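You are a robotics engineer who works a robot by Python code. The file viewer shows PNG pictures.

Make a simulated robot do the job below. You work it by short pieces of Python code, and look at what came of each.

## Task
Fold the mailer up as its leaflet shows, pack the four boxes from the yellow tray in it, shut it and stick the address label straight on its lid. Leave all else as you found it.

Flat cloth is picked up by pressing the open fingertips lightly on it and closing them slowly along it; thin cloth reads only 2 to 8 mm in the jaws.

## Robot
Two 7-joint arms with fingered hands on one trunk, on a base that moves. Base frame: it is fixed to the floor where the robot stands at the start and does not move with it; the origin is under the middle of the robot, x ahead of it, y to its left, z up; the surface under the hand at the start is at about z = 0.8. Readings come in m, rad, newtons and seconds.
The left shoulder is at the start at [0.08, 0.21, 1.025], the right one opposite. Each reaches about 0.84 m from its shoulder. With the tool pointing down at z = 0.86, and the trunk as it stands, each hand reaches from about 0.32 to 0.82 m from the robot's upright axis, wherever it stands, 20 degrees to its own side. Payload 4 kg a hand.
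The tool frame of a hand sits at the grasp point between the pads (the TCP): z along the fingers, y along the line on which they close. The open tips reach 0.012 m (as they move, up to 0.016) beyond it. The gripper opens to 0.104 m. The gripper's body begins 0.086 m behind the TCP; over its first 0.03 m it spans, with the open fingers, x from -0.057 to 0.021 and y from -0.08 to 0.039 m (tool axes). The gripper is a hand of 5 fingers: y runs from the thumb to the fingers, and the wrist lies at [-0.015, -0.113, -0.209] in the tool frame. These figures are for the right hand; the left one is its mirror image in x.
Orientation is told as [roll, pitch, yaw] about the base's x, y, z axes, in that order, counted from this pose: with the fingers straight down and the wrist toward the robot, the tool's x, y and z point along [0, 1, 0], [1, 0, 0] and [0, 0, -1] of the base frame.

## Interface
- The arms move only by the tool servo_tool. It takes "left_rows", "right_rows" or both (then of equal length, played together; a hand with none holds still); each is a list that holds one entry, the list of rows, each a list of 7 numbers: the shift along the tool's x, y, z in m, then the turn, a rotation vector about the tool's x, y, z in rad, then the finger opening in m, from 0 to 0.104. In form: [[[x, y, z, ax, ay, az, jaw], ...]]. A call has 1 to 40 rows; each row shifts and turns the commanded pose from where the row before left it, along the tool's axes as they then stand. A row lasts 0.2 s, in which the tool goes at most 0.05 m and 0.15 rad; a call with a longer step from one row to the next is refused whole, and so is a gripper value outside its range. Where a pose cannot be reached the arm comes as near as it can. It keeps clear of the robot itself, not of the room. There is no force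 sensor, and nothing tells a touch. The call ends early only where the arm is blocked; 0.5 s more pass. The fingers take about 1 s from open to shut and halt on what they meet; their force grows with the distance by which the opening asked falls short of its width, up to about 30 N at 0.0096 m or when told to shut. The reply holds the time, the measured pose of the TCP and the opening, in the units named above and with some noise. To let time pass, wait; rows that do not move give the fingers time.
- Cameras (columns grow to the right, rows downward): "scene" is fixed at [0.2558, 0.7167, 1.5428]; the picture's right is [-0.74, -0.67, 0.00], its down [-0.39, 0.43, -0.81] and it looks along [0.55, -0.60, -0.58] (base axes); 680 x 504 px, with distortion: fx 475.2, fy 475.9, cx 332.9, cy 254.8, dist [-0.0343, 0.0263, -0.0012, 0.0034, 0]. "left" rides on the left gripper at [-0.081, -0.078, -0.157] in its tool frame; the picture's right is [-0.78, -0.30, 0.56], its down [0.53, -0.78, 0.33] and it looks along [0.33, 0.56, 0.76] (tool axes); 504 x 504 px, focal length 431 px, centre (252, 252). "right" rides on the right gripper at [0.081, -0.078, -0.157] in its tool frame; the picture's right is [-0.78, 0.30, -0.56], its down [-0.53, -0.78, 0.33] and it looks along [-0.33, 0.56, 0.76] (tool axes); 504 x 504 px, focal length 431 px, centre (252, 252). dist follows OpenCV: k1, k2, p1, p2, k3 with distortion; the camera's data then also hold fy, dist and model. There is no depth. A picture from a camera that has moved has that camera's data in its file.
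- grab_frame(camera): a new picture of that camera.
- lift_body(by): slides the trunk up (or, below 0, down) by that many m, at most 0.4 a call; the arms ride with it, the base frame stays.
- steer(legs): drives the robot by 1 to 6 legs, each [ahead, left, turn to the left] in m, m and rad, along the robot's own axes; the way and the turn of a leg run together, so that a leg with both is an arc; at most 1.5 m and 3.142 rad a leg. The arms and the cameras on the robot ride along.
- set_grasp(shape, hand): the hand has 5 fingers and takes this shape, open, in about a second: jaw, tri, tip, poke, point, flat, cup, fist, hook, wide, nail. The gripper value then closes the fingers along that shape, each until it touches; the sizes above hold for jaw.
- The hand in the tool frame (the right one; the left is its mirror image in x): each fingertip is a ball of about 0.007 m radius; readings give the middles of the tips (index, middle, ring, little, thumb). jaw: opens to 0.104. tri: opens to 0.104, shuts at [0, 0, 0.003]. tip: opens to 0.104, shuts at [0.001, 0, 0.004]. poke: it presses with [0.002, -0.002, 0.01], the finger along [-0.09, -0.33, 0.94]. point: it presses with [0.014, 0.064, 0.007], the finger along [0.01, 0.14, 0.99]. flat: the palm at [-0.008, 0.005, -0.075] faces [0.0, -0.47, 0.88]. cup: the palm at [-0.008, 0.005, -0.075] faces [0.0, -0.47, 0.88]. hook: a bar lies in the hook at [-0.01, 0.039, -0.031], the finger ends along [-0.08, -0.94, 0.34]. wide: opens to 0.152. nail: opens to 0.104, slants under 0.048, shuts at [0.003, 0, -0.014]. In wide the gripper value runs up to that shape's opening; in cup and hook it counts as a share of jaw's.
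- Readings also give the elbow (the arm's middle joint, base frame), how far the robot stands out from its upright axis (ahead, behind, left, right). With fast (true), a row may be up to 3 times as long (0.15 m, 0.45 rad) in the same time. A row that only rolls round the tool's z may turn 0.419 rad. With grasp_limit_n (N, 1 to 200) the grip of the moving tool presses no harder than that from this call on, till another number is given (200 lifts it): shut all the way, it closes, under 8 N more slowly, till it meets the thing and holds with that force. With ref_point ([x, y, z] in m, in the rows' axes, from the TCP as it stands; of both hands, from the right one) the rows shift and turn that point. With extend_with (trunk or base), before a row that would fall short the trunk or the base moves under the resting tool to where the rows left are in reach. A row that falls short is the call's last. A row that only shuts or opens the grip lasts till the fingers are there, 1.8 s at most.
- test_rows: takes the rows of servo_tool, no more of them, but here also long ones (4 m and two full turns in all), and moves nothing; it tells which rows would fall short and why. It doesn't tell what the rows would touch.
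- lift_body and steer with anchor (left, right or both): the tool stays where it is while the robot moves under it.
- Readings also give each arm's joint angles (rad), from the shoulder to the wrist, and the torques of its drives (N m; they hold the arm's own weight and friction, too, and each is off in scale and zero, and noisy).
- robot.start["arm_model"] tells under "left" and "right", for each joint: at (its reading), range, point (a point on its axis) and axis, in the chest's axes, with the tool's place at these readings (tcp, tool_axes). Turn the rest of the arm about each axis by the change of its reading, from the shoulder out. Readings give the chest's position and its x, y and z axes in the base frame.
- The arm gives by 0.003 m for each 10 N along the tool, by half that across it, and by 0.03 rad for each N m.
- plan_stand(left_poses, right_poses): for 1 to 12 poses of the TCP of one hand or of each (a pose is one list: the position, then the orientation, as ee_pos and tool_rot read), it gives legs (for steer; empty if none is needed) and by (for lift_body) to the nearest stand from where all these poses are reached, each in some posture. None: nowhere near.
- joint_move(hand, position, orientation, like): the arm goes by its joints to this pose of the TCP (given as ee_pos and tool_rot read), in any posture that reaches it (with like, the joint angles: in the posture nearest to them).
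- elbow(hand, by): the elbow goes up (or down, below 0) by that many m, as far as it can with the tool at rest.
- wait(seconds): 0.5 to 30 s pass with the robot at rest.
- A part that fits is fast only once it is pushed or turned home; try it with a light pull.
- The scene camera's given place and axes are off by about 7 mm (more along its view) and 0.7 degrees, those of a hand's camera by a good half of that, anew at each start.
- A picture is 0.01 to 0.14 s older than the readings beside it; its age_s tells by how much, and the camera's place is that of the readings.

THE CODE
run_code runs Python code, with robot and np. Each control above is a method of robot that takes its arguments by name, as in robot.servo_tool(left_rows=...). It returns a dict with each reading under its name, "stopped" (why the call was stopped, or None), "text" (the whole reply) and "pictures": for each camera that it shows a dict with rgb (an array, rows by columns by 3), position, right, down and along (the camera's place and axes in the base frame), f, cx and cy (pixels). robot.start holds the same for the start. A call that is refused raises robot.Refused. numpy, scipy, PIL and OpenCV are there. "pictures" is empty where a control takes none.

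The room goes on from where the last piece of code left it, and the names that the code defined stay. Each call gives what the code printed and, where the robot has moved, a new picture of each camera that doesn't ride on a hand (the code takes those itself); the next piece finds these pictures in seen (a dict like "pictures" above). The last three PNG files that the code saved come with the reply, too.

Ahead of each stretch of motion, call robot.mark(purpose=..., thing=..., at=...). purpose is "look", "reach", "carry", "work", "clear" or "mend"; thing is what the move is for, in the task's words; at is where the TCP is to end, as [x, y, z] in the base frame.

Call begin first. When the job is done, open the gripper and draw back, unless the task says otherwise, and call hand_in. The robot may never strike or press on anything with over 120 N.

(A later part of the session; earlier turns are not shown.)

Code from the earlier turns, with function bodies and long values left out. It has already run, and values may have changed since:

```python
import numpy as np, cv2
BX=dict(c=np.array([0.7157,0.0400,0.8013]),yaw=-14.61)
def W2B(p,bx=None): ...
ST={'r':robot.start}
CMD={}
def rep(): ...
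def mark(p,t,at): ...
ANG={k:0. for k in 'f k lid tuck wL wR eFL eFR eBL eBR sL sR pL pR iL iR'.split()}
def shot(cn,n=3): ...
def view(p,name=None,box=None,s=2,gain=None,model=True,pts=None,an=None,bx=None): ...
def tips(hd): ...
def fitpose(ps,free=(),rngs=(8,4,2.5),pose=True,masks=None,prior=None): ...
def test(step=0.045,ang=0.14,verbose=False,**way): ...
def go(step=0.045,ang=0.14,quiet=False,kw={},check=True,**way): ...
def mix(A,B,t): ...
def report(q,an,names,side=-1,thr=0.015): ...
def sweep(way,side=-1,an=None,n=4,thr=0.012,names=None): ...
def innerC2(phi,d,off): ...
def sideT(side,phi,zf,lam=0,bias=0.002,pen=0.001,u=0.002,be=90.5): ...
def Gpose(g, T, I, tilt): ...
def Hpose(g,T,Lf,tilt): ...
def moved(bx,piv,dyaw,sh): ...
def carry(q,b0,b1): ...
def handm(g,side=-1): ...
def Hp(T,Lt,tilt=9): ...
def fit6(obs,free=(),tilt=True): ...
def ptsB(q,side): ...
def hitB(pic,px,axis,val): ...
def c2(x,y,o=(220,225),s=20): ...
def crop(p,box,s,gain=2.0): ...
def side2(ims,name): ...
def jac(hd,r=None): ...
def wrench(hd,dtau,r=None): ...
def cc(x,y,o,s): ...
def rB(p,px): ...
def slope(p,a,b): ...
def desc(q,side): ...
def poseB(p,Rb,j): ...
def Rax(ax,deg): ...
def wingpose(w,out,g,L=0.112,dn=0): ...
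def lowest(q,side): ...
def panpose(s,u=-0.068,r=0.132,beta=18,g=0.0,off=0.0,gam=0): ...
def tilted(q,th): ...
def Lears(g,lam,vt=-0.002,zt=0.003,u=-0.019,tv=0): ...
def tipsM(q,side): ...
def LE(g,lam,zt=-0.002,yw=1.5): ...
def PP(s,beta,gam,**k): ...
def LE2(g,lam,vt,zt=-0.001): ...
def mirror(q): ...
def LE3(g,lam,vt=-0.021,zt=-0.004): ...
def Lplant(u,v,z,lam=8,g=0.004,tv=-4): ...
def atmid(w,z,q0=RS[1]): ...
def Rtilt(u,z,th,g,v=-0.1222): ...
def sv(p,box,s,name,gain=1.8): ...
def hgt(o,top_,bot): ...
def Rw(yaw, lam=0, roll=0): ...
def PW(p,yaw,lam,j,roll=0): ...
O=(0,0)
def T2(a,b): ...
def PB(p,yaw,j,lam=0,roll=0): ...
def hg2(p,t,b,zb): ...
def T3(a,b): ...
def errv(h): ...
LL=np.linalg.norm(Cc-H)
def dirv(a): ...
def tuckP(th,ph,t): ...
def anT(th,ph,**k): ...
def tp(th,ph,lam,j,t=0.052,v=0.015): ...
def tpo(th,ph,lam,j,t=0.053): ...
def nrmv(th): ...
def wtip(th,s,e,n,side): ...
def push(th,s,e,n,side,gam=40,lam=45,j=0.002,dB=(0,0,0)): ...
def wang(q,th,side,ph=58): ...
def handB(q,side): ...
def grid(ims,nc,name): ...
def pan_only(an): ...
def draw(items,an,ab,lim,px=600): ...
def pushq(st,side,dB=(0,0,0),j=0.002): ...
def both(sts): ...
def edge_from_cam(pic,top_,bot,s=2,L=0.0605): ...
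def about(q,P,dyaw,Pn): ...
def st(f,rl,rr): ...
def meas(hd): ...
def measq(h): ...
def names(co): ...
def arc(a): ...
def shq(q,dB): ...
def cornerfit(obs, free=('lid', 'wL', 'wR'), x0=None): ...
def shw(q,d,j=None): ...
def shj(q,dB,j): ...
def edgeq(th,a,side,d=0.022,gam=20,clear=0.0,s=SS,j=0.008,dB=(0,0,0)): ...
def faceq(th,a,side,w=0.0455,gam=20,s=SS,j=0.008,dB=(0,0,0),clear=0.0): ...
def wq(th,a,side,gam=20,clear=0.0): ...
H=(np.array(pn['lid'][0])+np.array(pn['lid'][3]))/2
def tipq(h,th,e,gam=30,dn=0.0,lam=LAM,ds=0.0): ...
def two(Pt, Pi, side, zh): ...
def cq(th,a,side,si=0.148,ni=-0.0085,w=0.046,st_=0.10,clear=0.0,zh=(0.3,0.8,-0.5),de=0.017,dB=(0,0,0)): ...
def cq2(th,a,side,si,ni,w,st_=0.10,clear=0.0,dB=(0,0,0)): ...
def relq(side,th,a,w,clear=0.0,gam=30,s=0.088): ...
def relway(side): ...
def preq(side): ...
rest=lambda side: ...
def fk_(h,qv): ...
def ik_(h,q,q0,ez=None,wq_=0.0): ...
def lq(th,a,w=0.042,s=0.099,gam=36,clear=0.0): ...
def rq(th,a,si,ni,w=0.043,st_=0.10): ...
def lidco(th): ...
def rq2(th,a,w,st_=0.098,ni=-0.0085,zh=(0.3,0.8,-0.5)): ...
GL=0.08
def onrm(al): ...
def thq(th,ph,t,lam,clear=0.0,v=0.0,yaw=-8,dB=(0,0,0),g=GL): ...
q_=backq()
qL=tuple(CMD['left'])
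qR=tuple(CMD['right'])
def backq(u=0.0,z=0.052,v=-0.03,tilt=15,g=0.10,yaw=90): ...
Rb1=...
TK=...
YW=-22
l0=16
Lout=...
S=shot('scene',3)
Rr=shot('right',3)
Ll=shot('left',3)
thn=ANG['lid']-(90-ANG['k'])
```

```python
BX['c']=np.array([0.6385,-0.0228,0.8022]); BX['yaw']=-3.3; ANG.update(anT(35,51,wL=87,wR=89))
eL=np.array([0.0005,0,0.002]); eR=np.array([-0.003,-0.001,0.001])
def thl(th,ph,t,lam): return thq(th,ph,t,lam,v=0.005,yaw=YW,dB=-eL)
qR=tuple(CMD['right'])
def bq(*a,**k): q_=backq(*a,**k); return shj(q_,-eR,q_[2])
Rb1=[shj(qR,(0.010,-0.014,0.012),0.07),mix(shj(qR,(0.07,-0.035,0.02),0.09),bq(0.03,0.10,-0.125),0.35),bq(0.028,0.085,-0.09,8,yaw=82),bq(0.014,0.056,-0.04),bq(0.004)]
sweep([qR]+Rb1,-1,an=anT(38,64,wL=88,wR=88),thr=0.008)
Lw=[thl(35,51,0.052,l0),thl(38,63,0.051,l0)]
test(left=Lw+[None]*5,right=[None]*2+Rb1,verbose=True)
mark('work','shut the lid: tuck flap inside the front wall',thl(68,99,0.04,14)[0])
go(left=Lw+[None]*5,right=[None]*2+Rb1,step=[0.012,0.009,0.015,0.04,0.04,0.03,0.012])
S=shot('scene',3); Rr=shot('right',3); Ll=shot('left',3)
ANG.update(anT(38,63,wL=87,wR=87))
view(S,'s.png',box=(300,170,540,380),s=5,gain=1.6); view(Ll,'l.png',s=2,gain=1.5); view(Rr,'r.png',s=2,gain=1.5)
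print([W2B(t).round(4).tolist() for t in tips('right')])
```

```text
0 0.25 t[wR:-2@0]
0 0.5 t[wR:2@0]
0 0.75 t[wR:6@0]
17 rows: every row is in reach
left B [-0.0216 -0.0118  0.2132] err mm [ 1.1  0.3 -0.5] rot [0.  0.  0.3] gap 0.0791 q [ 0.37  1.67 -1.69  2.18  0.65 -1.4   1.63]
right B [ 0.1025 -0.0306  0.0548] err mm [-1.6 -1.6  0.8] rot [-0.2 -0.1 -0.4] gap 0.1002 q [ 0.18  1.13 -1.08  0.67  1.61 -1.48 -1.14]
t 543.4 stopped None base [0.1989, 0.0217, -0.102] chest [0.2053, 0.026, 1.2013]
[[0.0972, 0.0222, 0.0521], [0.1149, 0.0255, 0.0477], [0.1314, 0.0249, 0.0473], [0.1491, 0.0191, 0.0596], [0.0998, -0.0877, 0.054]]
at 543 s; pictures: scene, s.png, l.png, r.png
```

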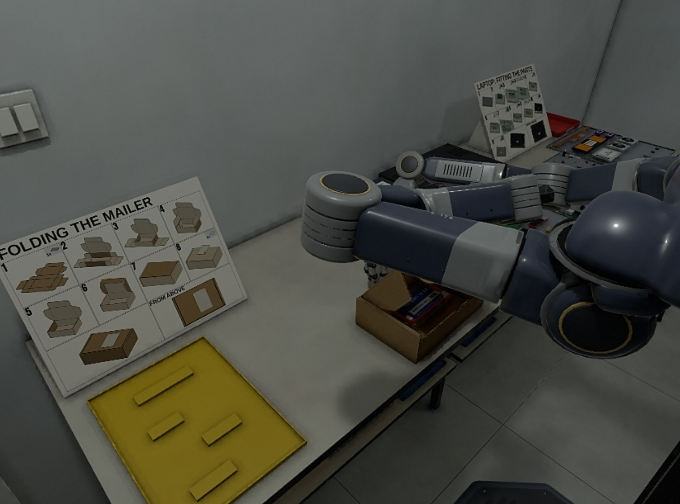

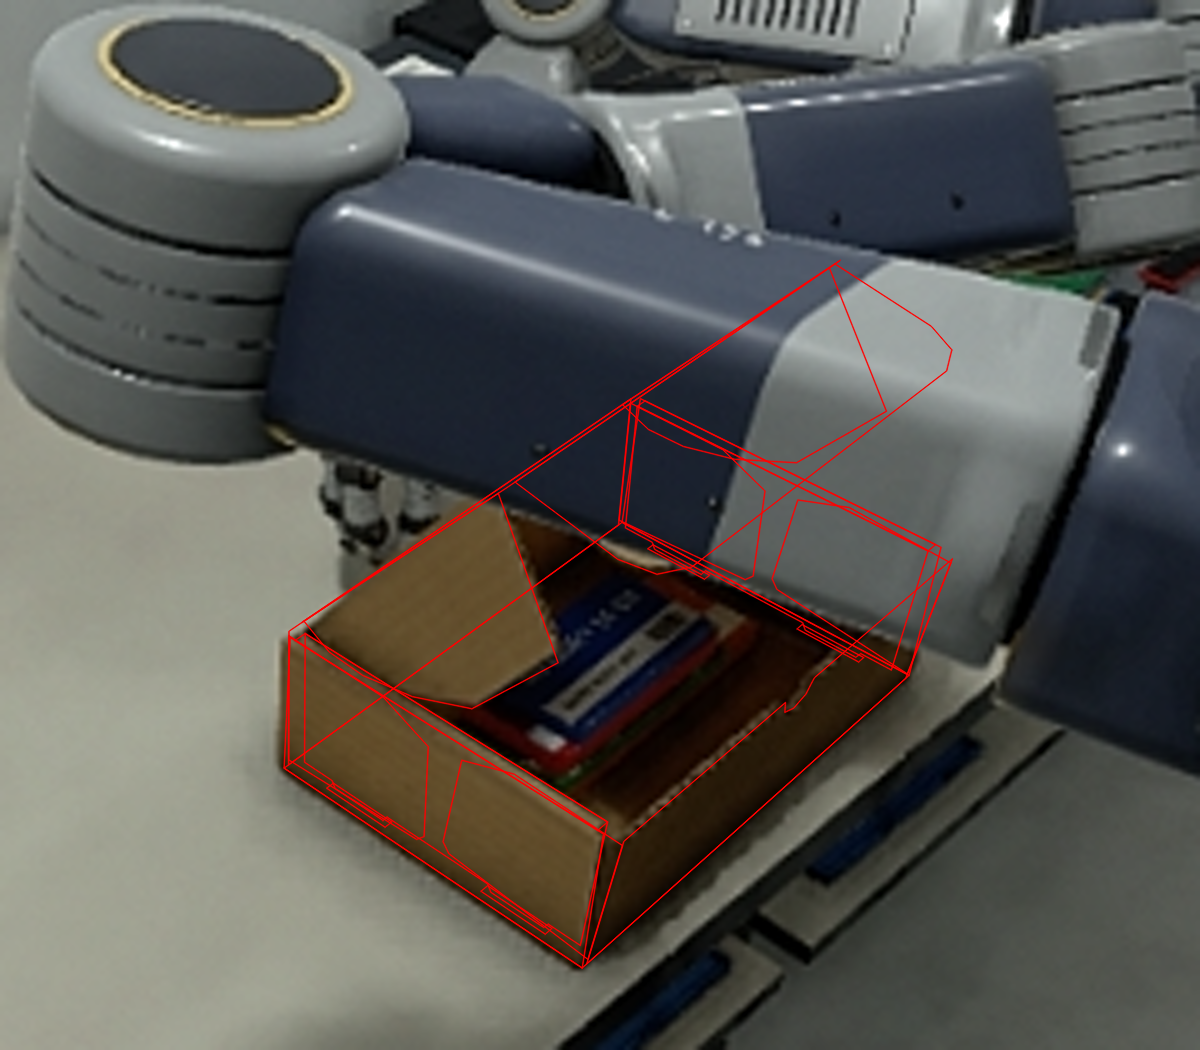

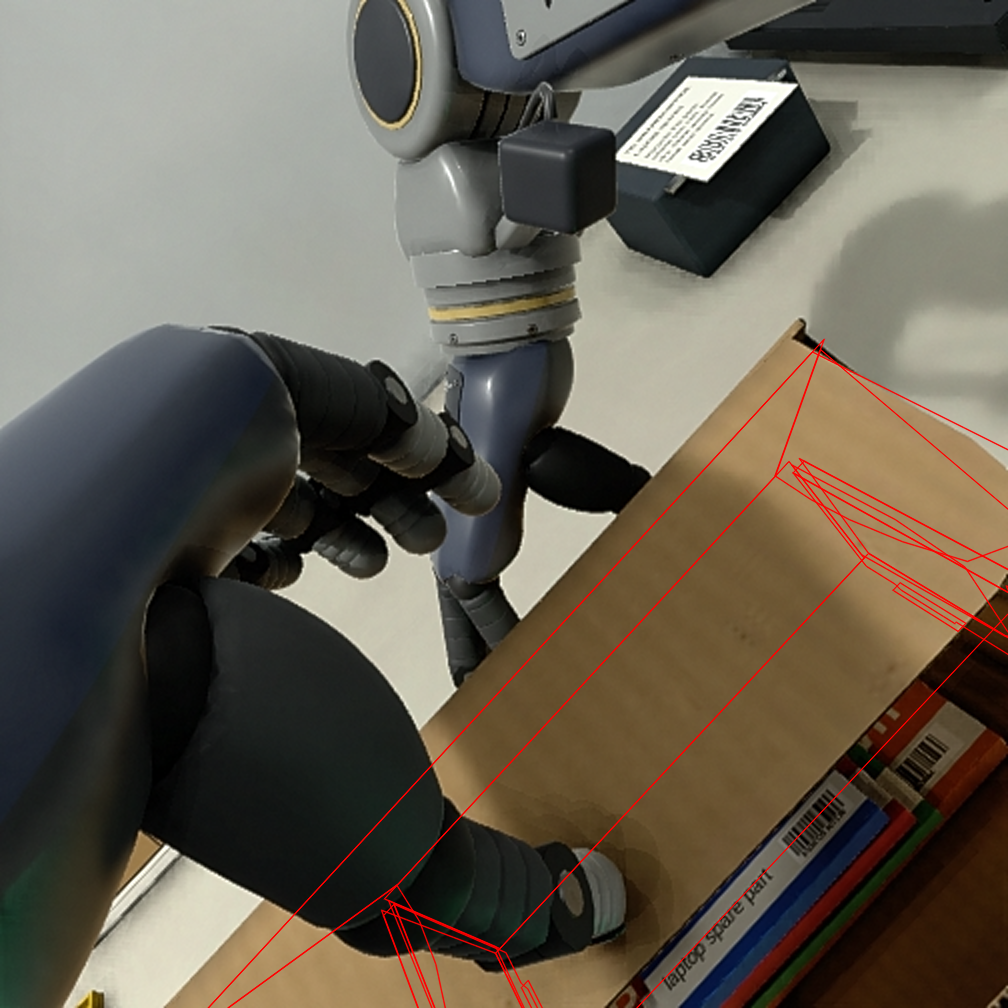

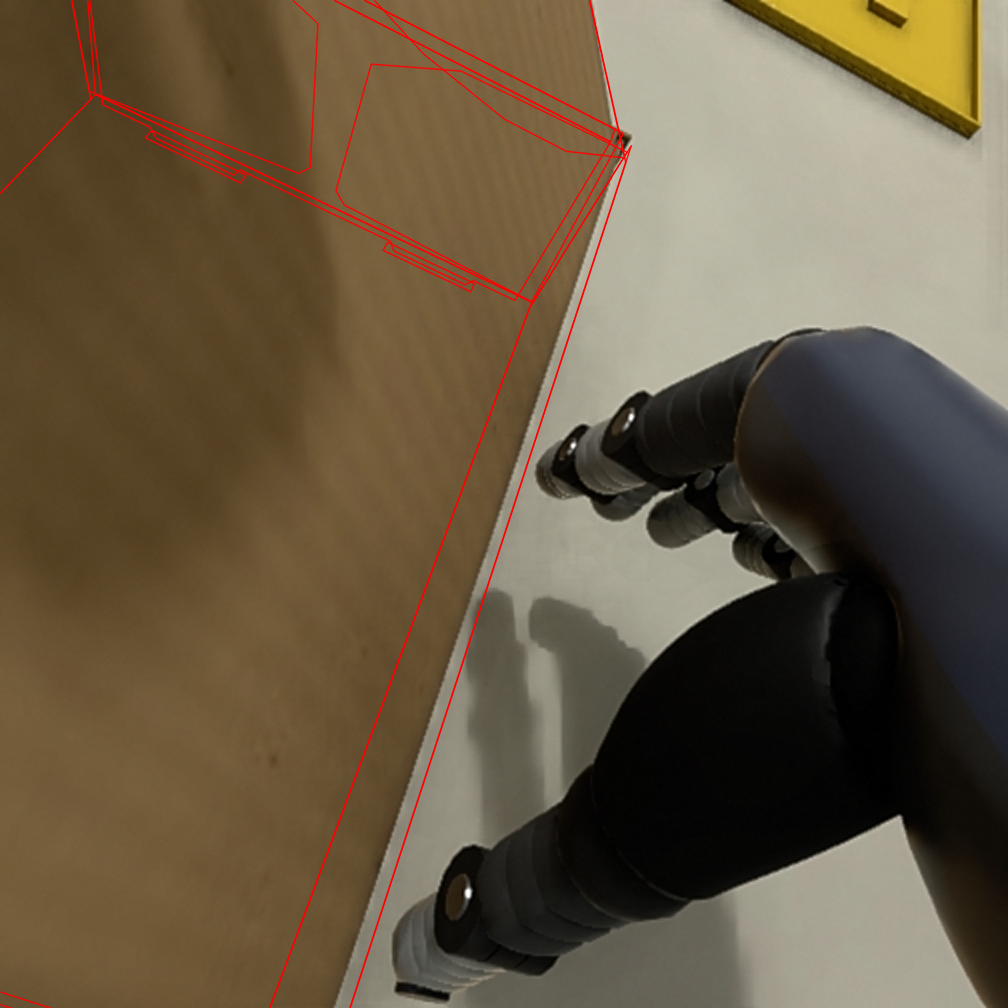

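```python
ANG.update(anT(35.3,68,wL=87,wR=87))
obs=[(Ll,cc(803,320,O,2),'lid',1),(Rr,cc(622,133,O,2),'lid',3),(S,cc(552,648,(300,170),5),'wL',5),(S,cc(478,703,(300,170),5),'wL',4),(S,cc(620,838,(300,170),5),'f',7),(S,cc(303,622,(300,170),5),'lid',3)]
cornerfit(obs,free=('lid',)); thn=ANG['lid']-(90-ANG['k'])
tt=W2B(tips('left')[4])-(H+LL*dirv(thn))
for ph in (64,68,72): print(thn,ph,tt@dirv(thn+ph),tt@onrm(thn+ph))
def lamfit(th,ph,t,clear=0.0):
    from scipy.optimize import brentq
    def f(l):
        q_=thq(th,ph,t,l,v=0.005,yaw=YW); hb=handB(q_,1)
        return min((hb[k][0,:3]-H)@onrm(th) for k in 'imr')-0.0085-clear+0.002
    return brentq(f,-50,40)
TK=[(37,98,0.05),(44,99,0.049),(52,99,0.047),(60,99,0.045),(68,99,0.04)]
qs=[]
for c_ in TK:
    l_=lamfit(*c_); q_=thl(*c_,l_); qs.append(q_)
    hl=np.vstack(list(handB(q_,1).values())); hr=np.vstack(list(handB(tuple(CMD['right']),-1).values()))
    dd=(np.linalg.norm(hl[:,None,:3]-hr[None,:,:3],axis=2)-hl[:,None,3]-hr[None,:,3]).min()
    print(c_,round(l_,1),round(dd,3),report(thq(*c_,l_,v=0.005,yaw=YW),anT(c_[0],c_[1],wL=88,wR=88),['tuck','lid','f'],1,0.012))
test(left=[thl(36,82,0.054,3)]+qs,verbose=True)
```

```text
[ 0.6366 -0.0206 -2.658  37.8302] ('lid',) res mm [-2.2  1.8 -1.3  5.4  1.2  1.  -0.7  0.6  1.9  2.   0.   1.6]
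35.26376683343064 64 0.0558206634596524 0.0006386885582825661
35.26376683343064 68 0.05564013446735491 0.004530985390057854
35.26376683343064 72 0.055188532332859225 0.008401207716465851
(37, 98, 0.05) -8.0 0.042 i[lid:-1@0] m[lid:4@0] t[tuck:1@0]
(44, 99, 0.049) -2.3 0.052 i[lid:-0@0] m[lid:3@0] r[lid:11@0] t[tuck:1@0]
(52, 99, 0.047) 3.4 0.064 i[lid:-1@0] m[lid:3@0] r[lid:10@0] t[tuck:1@0]
(60, 99, 0.045) 9.0 0.077 i[lid:-0@0] m[lid:2@0] r[lid:8@0] t[tuck:1@0 lid:11@6]
(68, 99, 0.04) 12.6 0.084 i[lid:-1@0] m[lid:1@0] r[lid:7@0] t[tuck:1@0 lid:6@6]
8 rows: every row is in reach
at 543 s; pictures: scene
```

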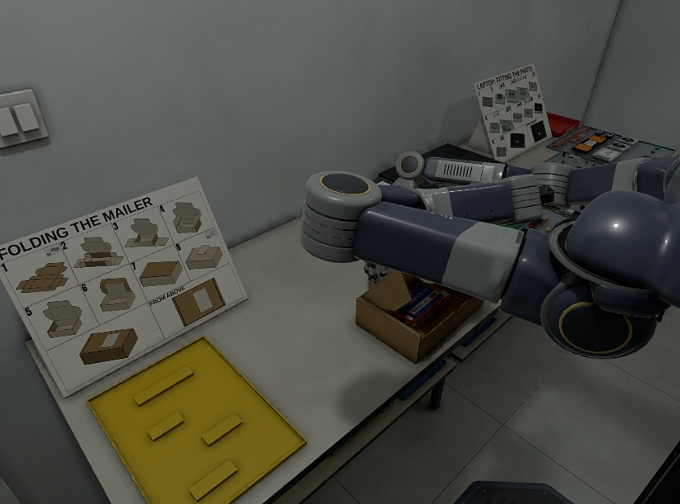

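```python
BX['c']=np.array([0.6378,-0.022,0.8022]); BX['yaw']=-3.0
eL=np.array([0.0005,0,0.0])
TK=[(37,98,0.049),(44,99,0.048),(51,99,0.047),(58,99,0.045)]
Lw=[thl(36,84,0.052,4)]+[thl(*c_,lamfit(*c_)) for c_ in TK]
qR=tuple(CMD['right'])
go(left=Lw,right=[shj(qR,(-0.005,0,0),qR[2])]+[None]*4,step=0.011,ang=0.11)
S=shot('scene',3); Rr=shot('right',3); Ll=shot('left',3)
ANG.update(anT(58,99,wL=87,wR=87))
view(S,'s.png',box=(300,170,540,380),s=5,gain=1.6); view(Ll,'l.png',s=2,gain=1.5); view(Rr,'r.png',s=2,gain=1.5)
print([W2B(t).round(4).tolist() for t in tips('left')],np.round(ST['r']['left_fingertips'],4).tolist())
```

```text
left B [-0.0296 -0.0121  0.1326] err mm [2.6 0.7 2.2] rot [-0.1  0.   0.3] gap 0.0824 q [ 0.33  1.52 -1.87  2.07  0.58 -1.31  1.65]
right B [ 0.0974 -0.0333  0.0547] err mm [-2.3 -3.   0.7] rot [-0.2  0.1 -0.4] gap 0.1002 q [ 0.19  1.12 -1.08  0.7   1.6  -1.47 -1.12]
t 546.2 stopped None base [0.1989, 0.0217, -0.102] chest [0.203, 0.0257, 1.2021]
[[0.0098, -0.0344, 0.1342], [0.0149, -0.0182, 0.1346], [0.0179, -0.0026, 0.1373], [0.0228, 0.0127, 0.1504], [-0.0741, 0.0056, 0.1233]] [[-0.0062, 0.0447, 0.0041], [0.0107, 0.0435, 0.0035], [0.0263, 0.0409, 0.0004], [0.0423, 0.0415, -0.0127], [0.0, -0.0487, 0.0032]]
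at 546 s; pictures: scene, s.png, l.png, r.png
```

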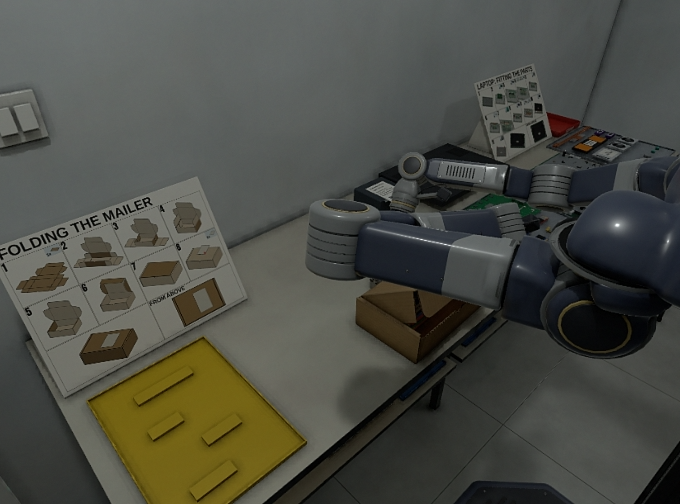

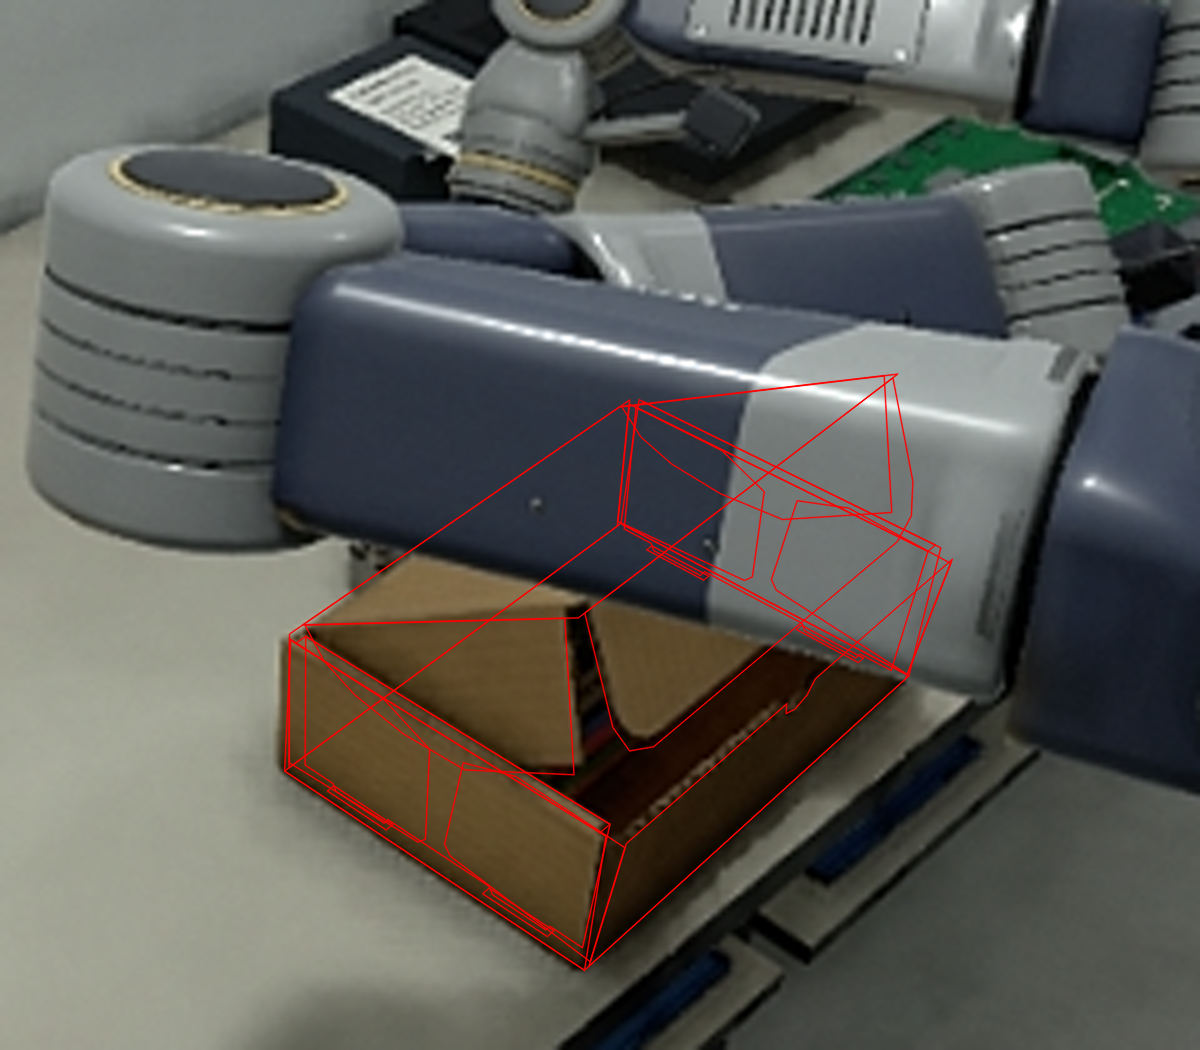

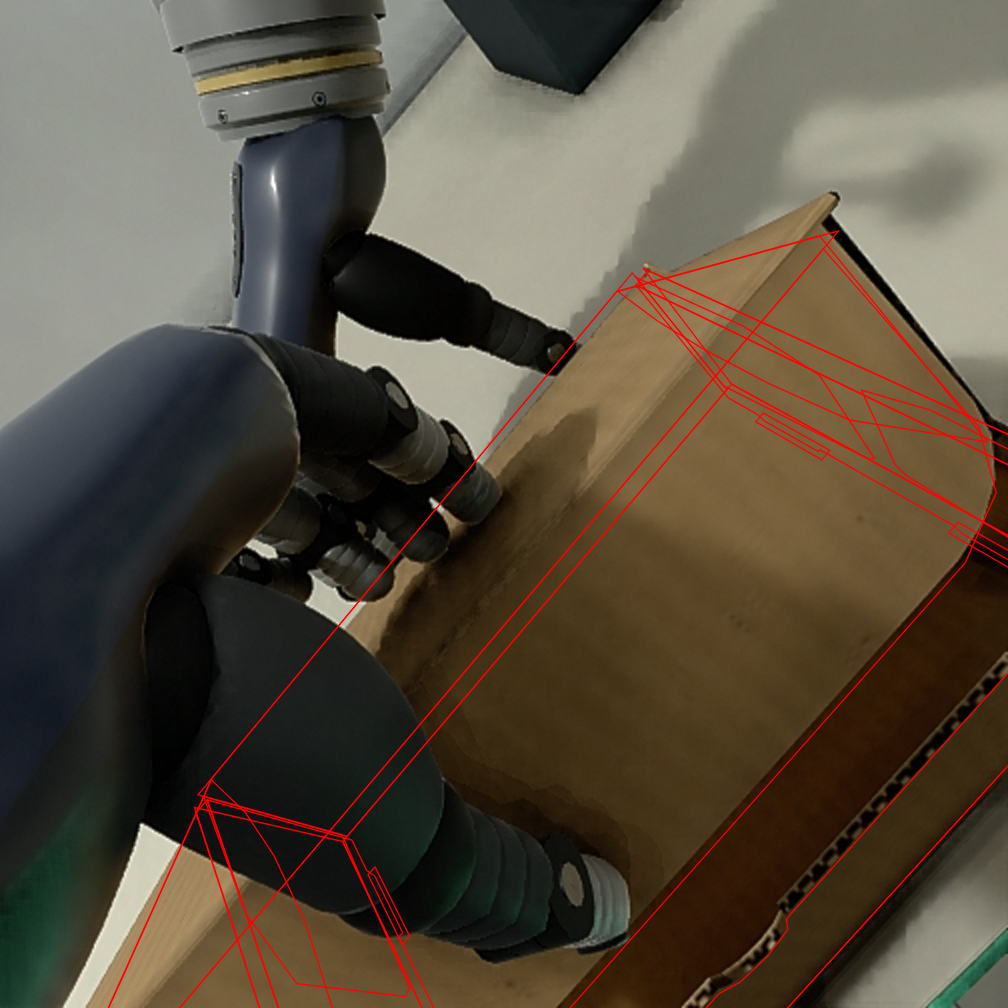

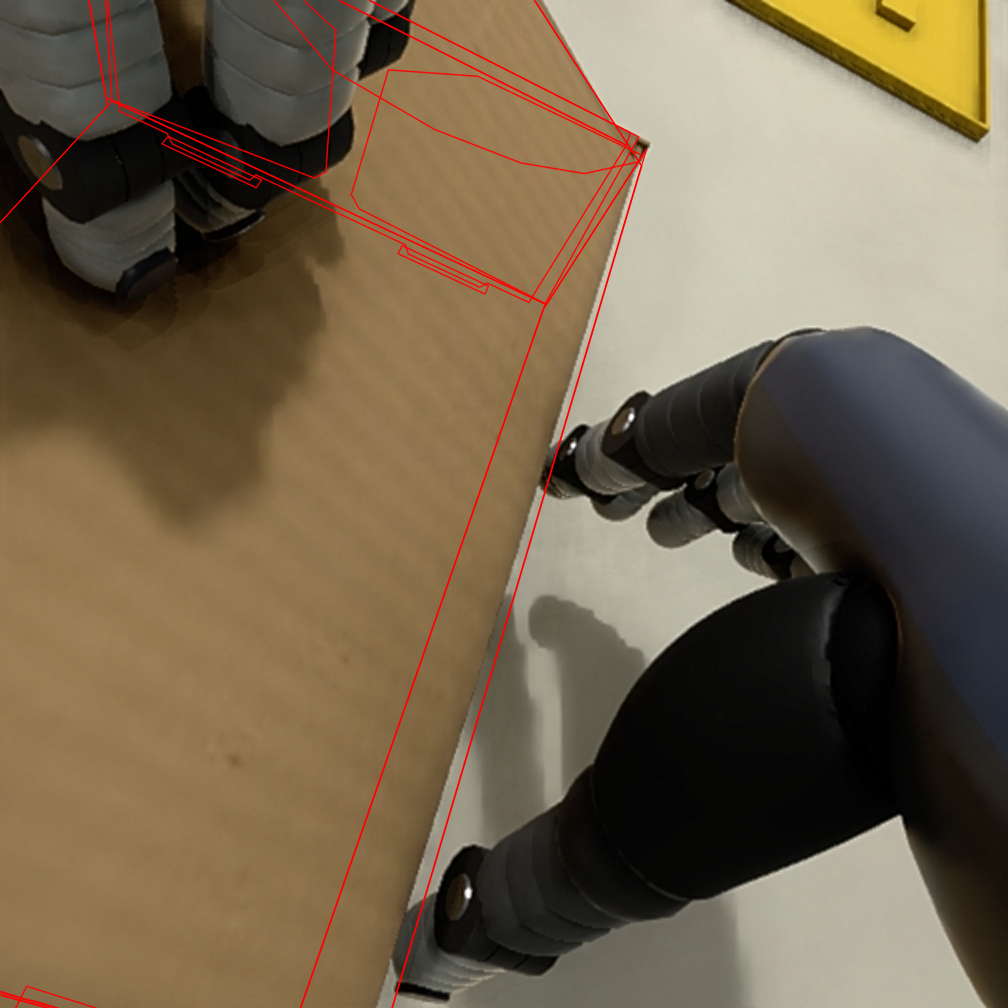

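```python
S=shot('scene',3); Ll=shot('left',3); Rr=shot('right',3)
view(S,'s.png',box=(300,170,540,380),s=5,gain=1.6)
view(Ll,'l.png',s=2,gain=1.3)
view(Rr,'r.png',s=2,gain=1.3)
rep(); print(BX,ANG,eL,YW)
```

```text
left B [-0.0296 -0.0121  0.1326] err mm [2.6 0.7 2.2] rot [-0.1  0.   0.3] gap 0.0824 q [ 0.33  1.52 -1.87  2.07  0.58 -1.31  1.65]
right B [ 0.0974 -0.0333  0.0547] err mm [-2.3 -3.   0.7] rot [-0.2  0.1 -0.4] gap 0.1002 q [ 0.19  1.12 -1.08  0.7   1.6  -1.47 -1.12]
t 546.2 stopped None base [0.1989, 0.0217, -0.102] chest [0.203, 0.0257, 1.2021]
{'c': array([ 0.6378, -0.022 ,  0.8022]), 'yaw': -3.0} {'f': 84.3, 'k': np.float64(87.43354889661953), 'lid': np.float64(60.56645110338047), 'tuck': 99, 'wL': 87, 'wR': 87, 'eFL': 90, 'eFR': 89, 'eBL': 90, 'eBR': 89, 'sL': 90, 'sR': 90, 'pL': 90, 'pR': 90, 'iL': 90, 'iR': 90} [0.0005 0.     0.    ] -22
at 546 s; pictures: s.png, l.png, r.png
```

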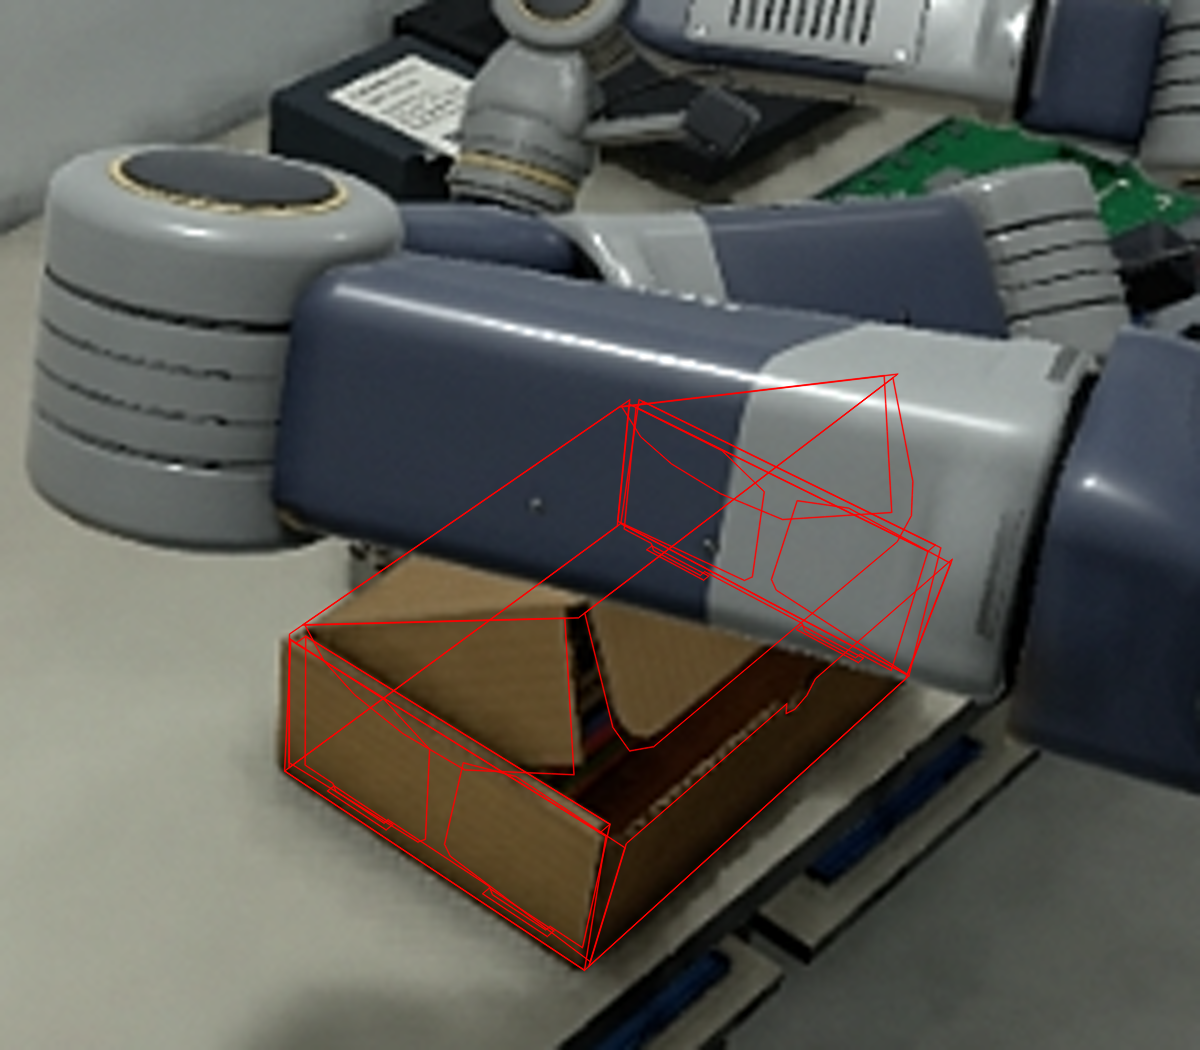

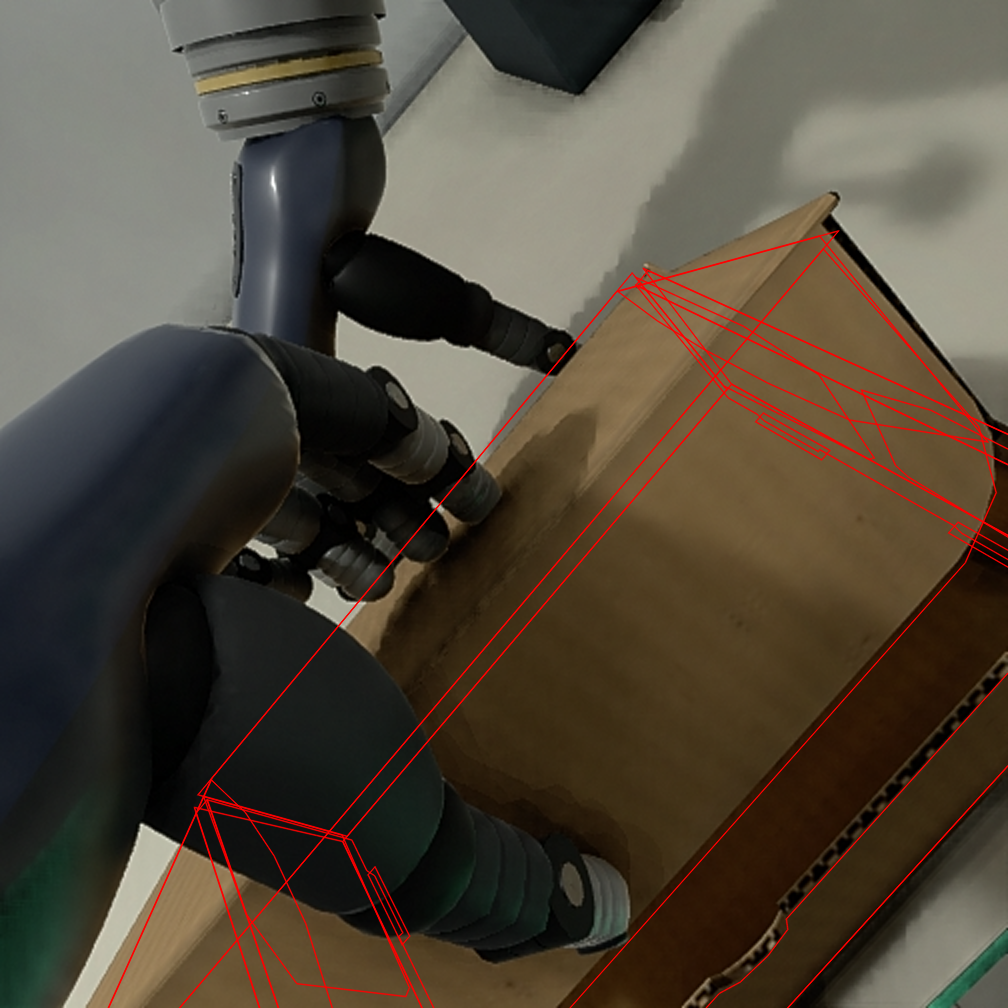

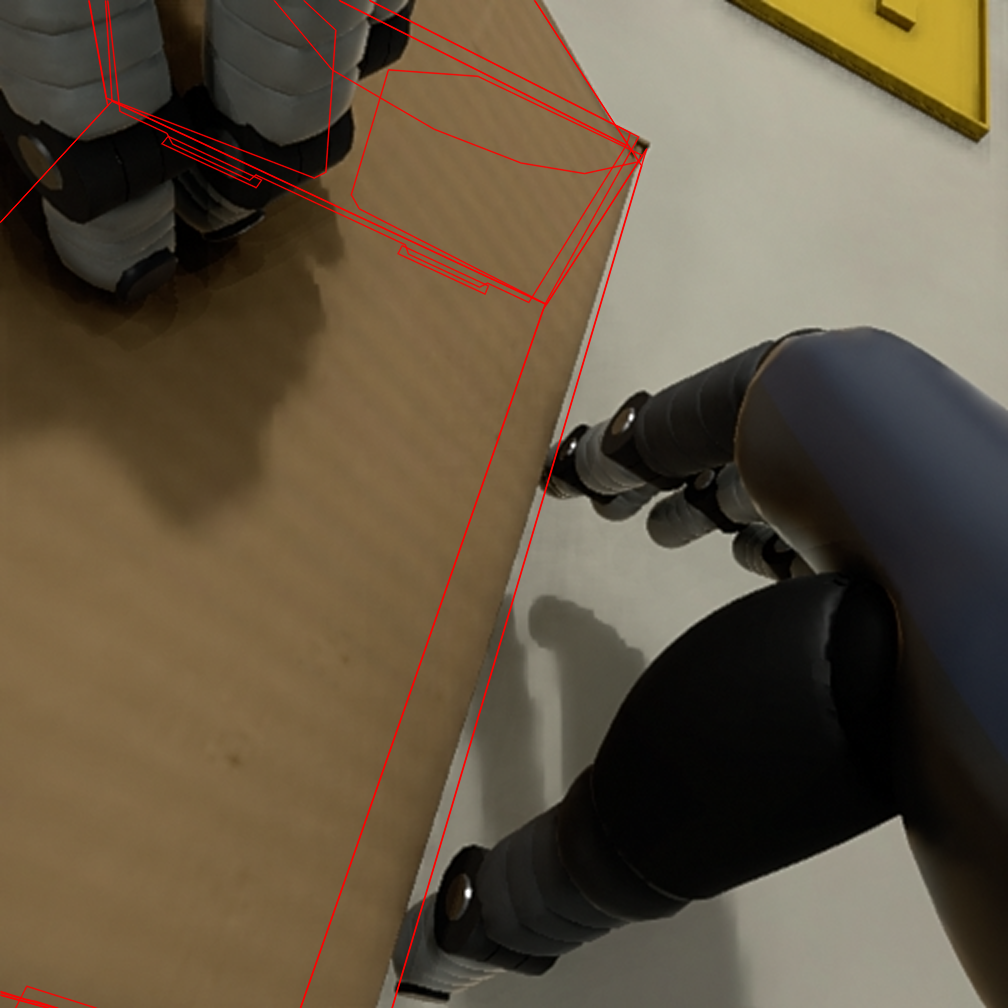

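```python
for th,ph,t in [(58,99,0.05),(64,99,0.044),(70,99,0.038),(73,99,0.033)]:
    l=lamfit(th,ph,t); q=thl(th,ph,t,l); hb=handB(q,1)
    print(th,ph,t,round(l,1),'tcp',np.round(W2B(q[0]),4),'thumb',np.round(hb['t'][0],4),'idx',np.round(hb['i'][0],4),'edge',np.round(tuckP(th-3,ph,0.069),4))
print(np.round(W2B(CMD['left'][0]),4))
```

```text
58 99 0.05 11.1 tcp [-0.0348 -0.0125  0.1289] thumb [-0.0775  0.0048  0.1147  0.007 ] idx [ 0.0068 -0.0358  0.1319  0.007 ] edge [-0.0749  0.      0.1045]
64 99 0.044 11.9 tcp [-0.0366 -0.0124  0.1181] thumb [-0.0792  0.0048  0.1032  0.007 ] idx [ 0.0049 -0.0357  0.1217  0.007 ] edge [-0.077   0.      0.0876]
70 99 0.038 13.0 tcp [-0.038  -0.0123  0.1075] thumb [-0.0803  0.0048  0.0917  0.007 ] idx [ 0.0035 -0.0356  0.1121  0.007 ] edge [-0.0774  0.      0.0706]
73 99 0.033 12.2 tcp [-0.0379 -0.0124  0.1032] thumb [-0.0804  0.0048  0.088   0.007 ] idx [ 0.0037 -0.0356  0.1072  0.007 ] edge [-0.0769  0.      0.0621]
[-0.0322 -0.0127  0.1304]
at 546 s; pictures: none, as the robot has not moved
```

```python
w=[thl(64,100,0.044,9.5),thl(70,100,0.038,10.5)]
mark('work','mailer lid and tuck',w[-1][0])
go(left=w,step=0.006,ang=0.05)
S=shot('scene',3); Ll=shot('left',3)
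ANG=anT(68,99)
view(S,'s.png',box=(300,170,540,380),s=5,gain=1.6,model=False)
view(Ll,'l.png',s=2,gain=1.5)
print(tips('left'))
```

```text
left B [-0.0345 -0.011   0.1104] err mm [2.4 1.5 5.2] rot [-0.6 -0.7  0.1] gap 0.0824 q [ 0.32  1.45 -1.98  2.09  0.38 -1.33  1.75]
right B [ 0.0973 -0.0337  0.0551] err mm [-2.4 -3.3  1.1] rot [-0.3 -0.1 -0.5] gap 0.1004 q [ 0.19  1.12 -1.08  0.7   1.6  -1.47 -1.12]
t 547.7 stopped None base [0.1989, 0.0217, -0.102] chest [0.2032, 0.0274, 1.2016]
[[ 0.6426 -0.0559  0.9175]
 [ 0.6498 -0.0394  0.9173]
 [ 0.6503 -0.0242  0.9202]
 [ 0.6553 -0.0088  0.933 ]
 [ 0.5598 -0.0103  0.8996]]
at 548 s; pictures: scene, s.png, l.png
```

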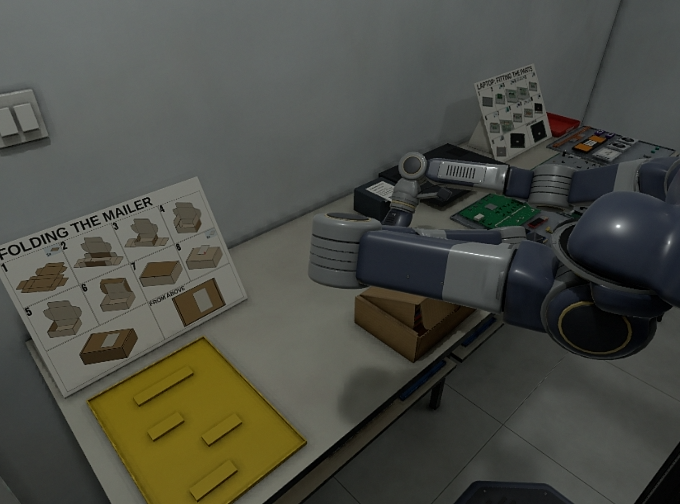

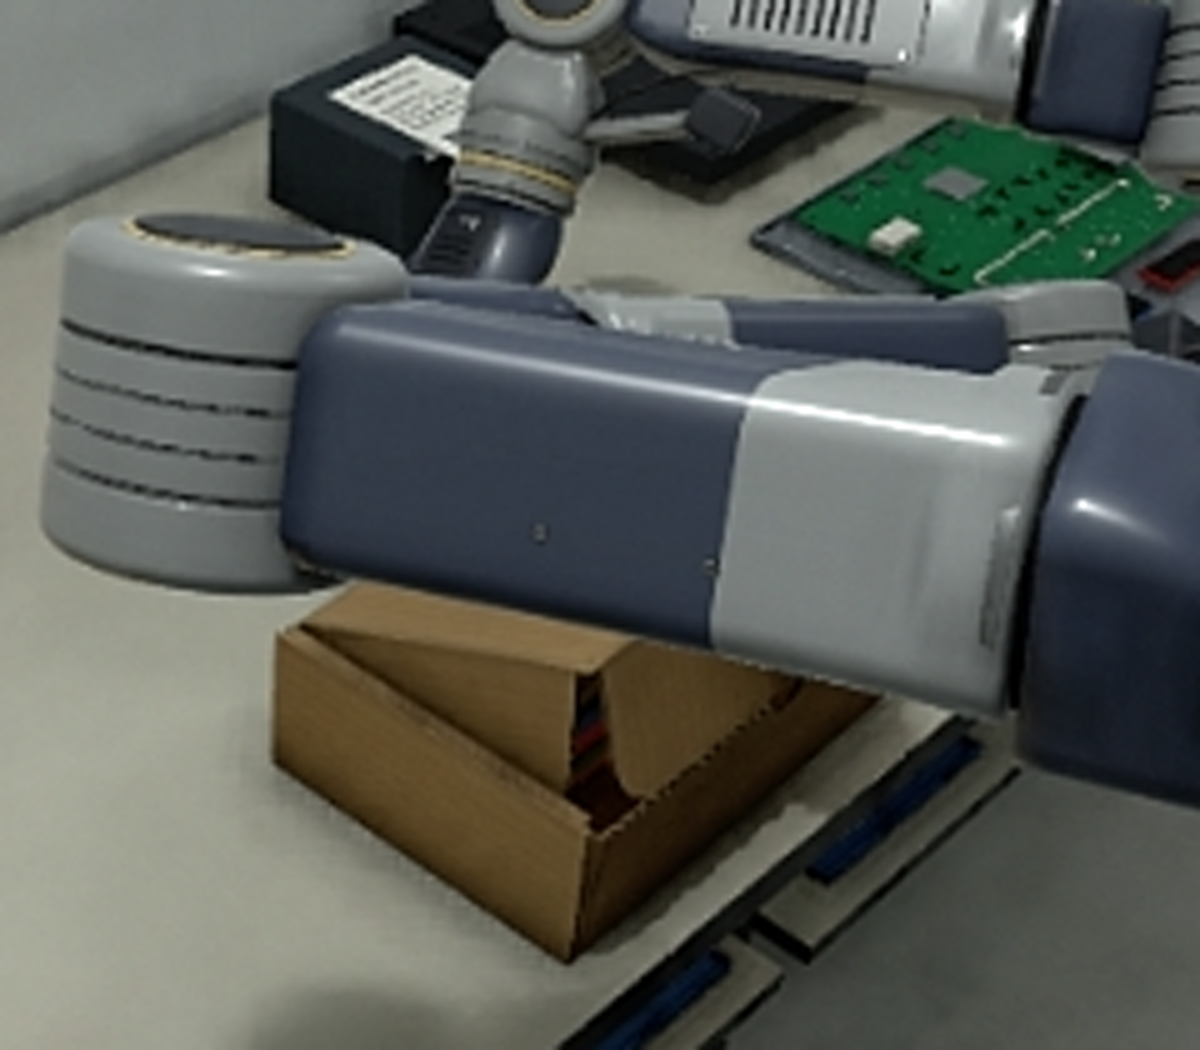

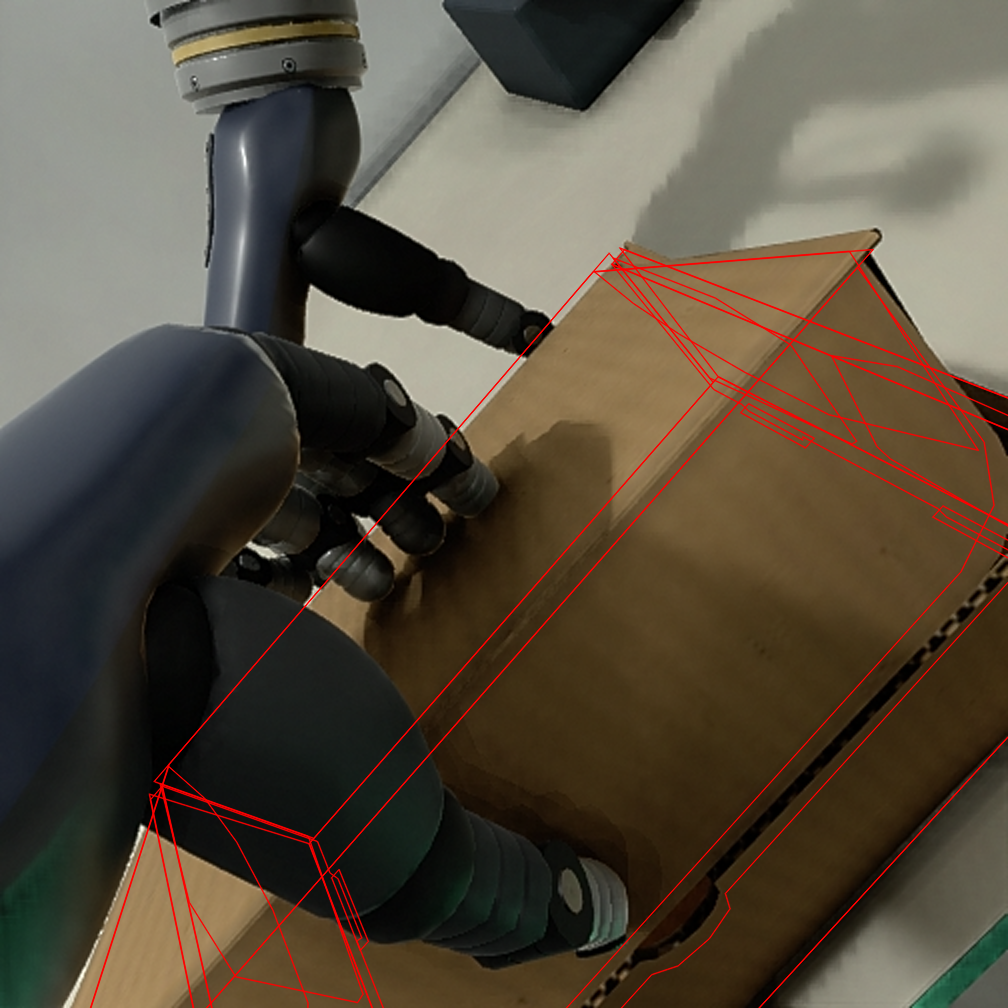

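```python
print(fitpose.__doc__)
def thp(P,lam,g=GL):
    Rb=Rw(YW,lam); return poseB(np.array(P)-Rb@np.array([0,-g/2-0.008,0.0025]),Rb,g)
def lidat(q):
    hb=handB(q,1)
    from scipy.optimize import brentq
    return brentq(lambda th:min((hb[k][0,:3]-H)@onrm(th) for k in 'imr')-0.0085,30,130)
print('now cmd',lidat(CMD['left']),'meas',lidat(measq('left')), np.round(handB(measq('left'),1)['t'][0],4))
for P,l in [((-0.080,0.005,0.089),5),((-0.081,0.005,0.089),0),((-0.083,0.005,0.089),-5),((-0.084,0.005,0.089),-10),((-0.084,0.005,0.089),-15)]:
    q=thp(P,l); print(P,l,round(lidat(q),1),report(q,anT(lidat(q),90),['lid','tuck','f'],1,0.01), test(left=[q]))
```

```text
None
now cmd 73.84024189925374 meas 69.09148351401198 [-0.0784  0.0065  0.0959  0.007 ]
(-0.08, 0.005, 0.089) 5 83.4 i[lid:2@0] m[lid:1@0] r[lid:6@0] t[lid:-1@2 tuck:-1@1 f:9@0] True
(-0.081, 0.005, 0.089) 0 89.8 i[lid:2@0] m[lid:1@0] r[lid:6@0] t[lid:6@0 tuck:6@0 f:8@0] True
(-0.083, 0.005, 0.089) -5 96.0 i[lid:3@0] m[lid:1@0] r[lid:5@0] t[f:7@0] True
(-0.084, 0.005, 0.089) -10 101.7 i[lid:4@0] m[lid:2@0] r[lid:4@0] t[f:6@0] True
(-0.084, 0.005, 0.089) -15 106.9 i[lid:4@0] m[lid:2@0] r[lid:3@0] t[f:6@0] True
at 548 s; pictures: scene
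```

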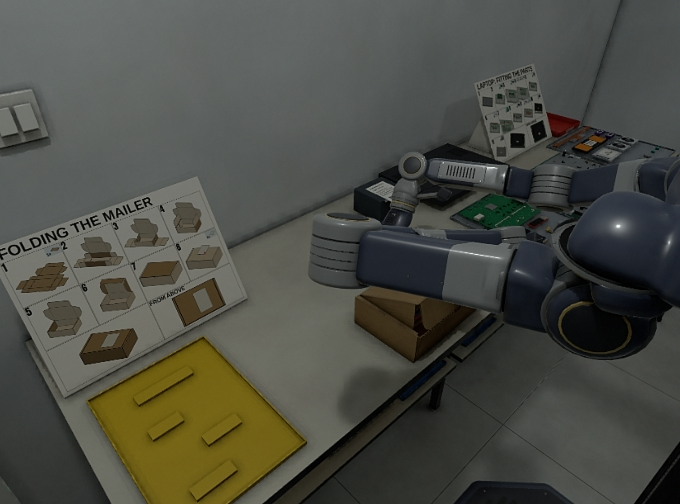

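```python
w=[thp((-0.0795,0.005,0.0895),9),thp((-0.081,0.005,0.089),5)]
mark('work','mailer lid and tuck',w[-1][0])
go(left=w,step=0.005,ang=0.025)
S=shot('scene',3); Ll=shot('left',3)
th=lidat(measq('left')); print(th); ANG=anT(th-3,95)
view(S,'s.png',box=(300,170,540,380),s=5,gain=1.6,model=False)
view(Ll,'l.png',s=2,gain=1.5)
print(tips('left'))
```

```text
left B [-0.0332 -0.0122  0.1094] err mm [ 3.7  0.7 13.7] rot [-1.8 -3.2  0.2] gap 0.0831 q [ 0.32  1.46 -1.94  2.05  0.47 -1.3   1.7 ]
right B [ 0.0984 -0.0303  0.0552] err mm [-1.3  0.   1.2] rot [-0.3 -0.1 -0.7] gap 0.0974 q [ 0.19  1.12 -1.08  0.7   1.6  -1.47 -1.12]
t 549.2 stopped None base [0.1989, 0.0218, -0.102] chest [0.2014, 0.0278, 1.2027]
70.7103984459196
[[ 0.6456 -0.0572  0.9157]
 [ 0.6522 -0.0424  0.9156]
 [ 0.6518 -0.0255  0.9172]
 [ 0.6573 -0.0103  0.9302]
 [ 0.5585 -0.0116  0.9008]]
at 549 s; pictures: scene, s.png, l.png
```

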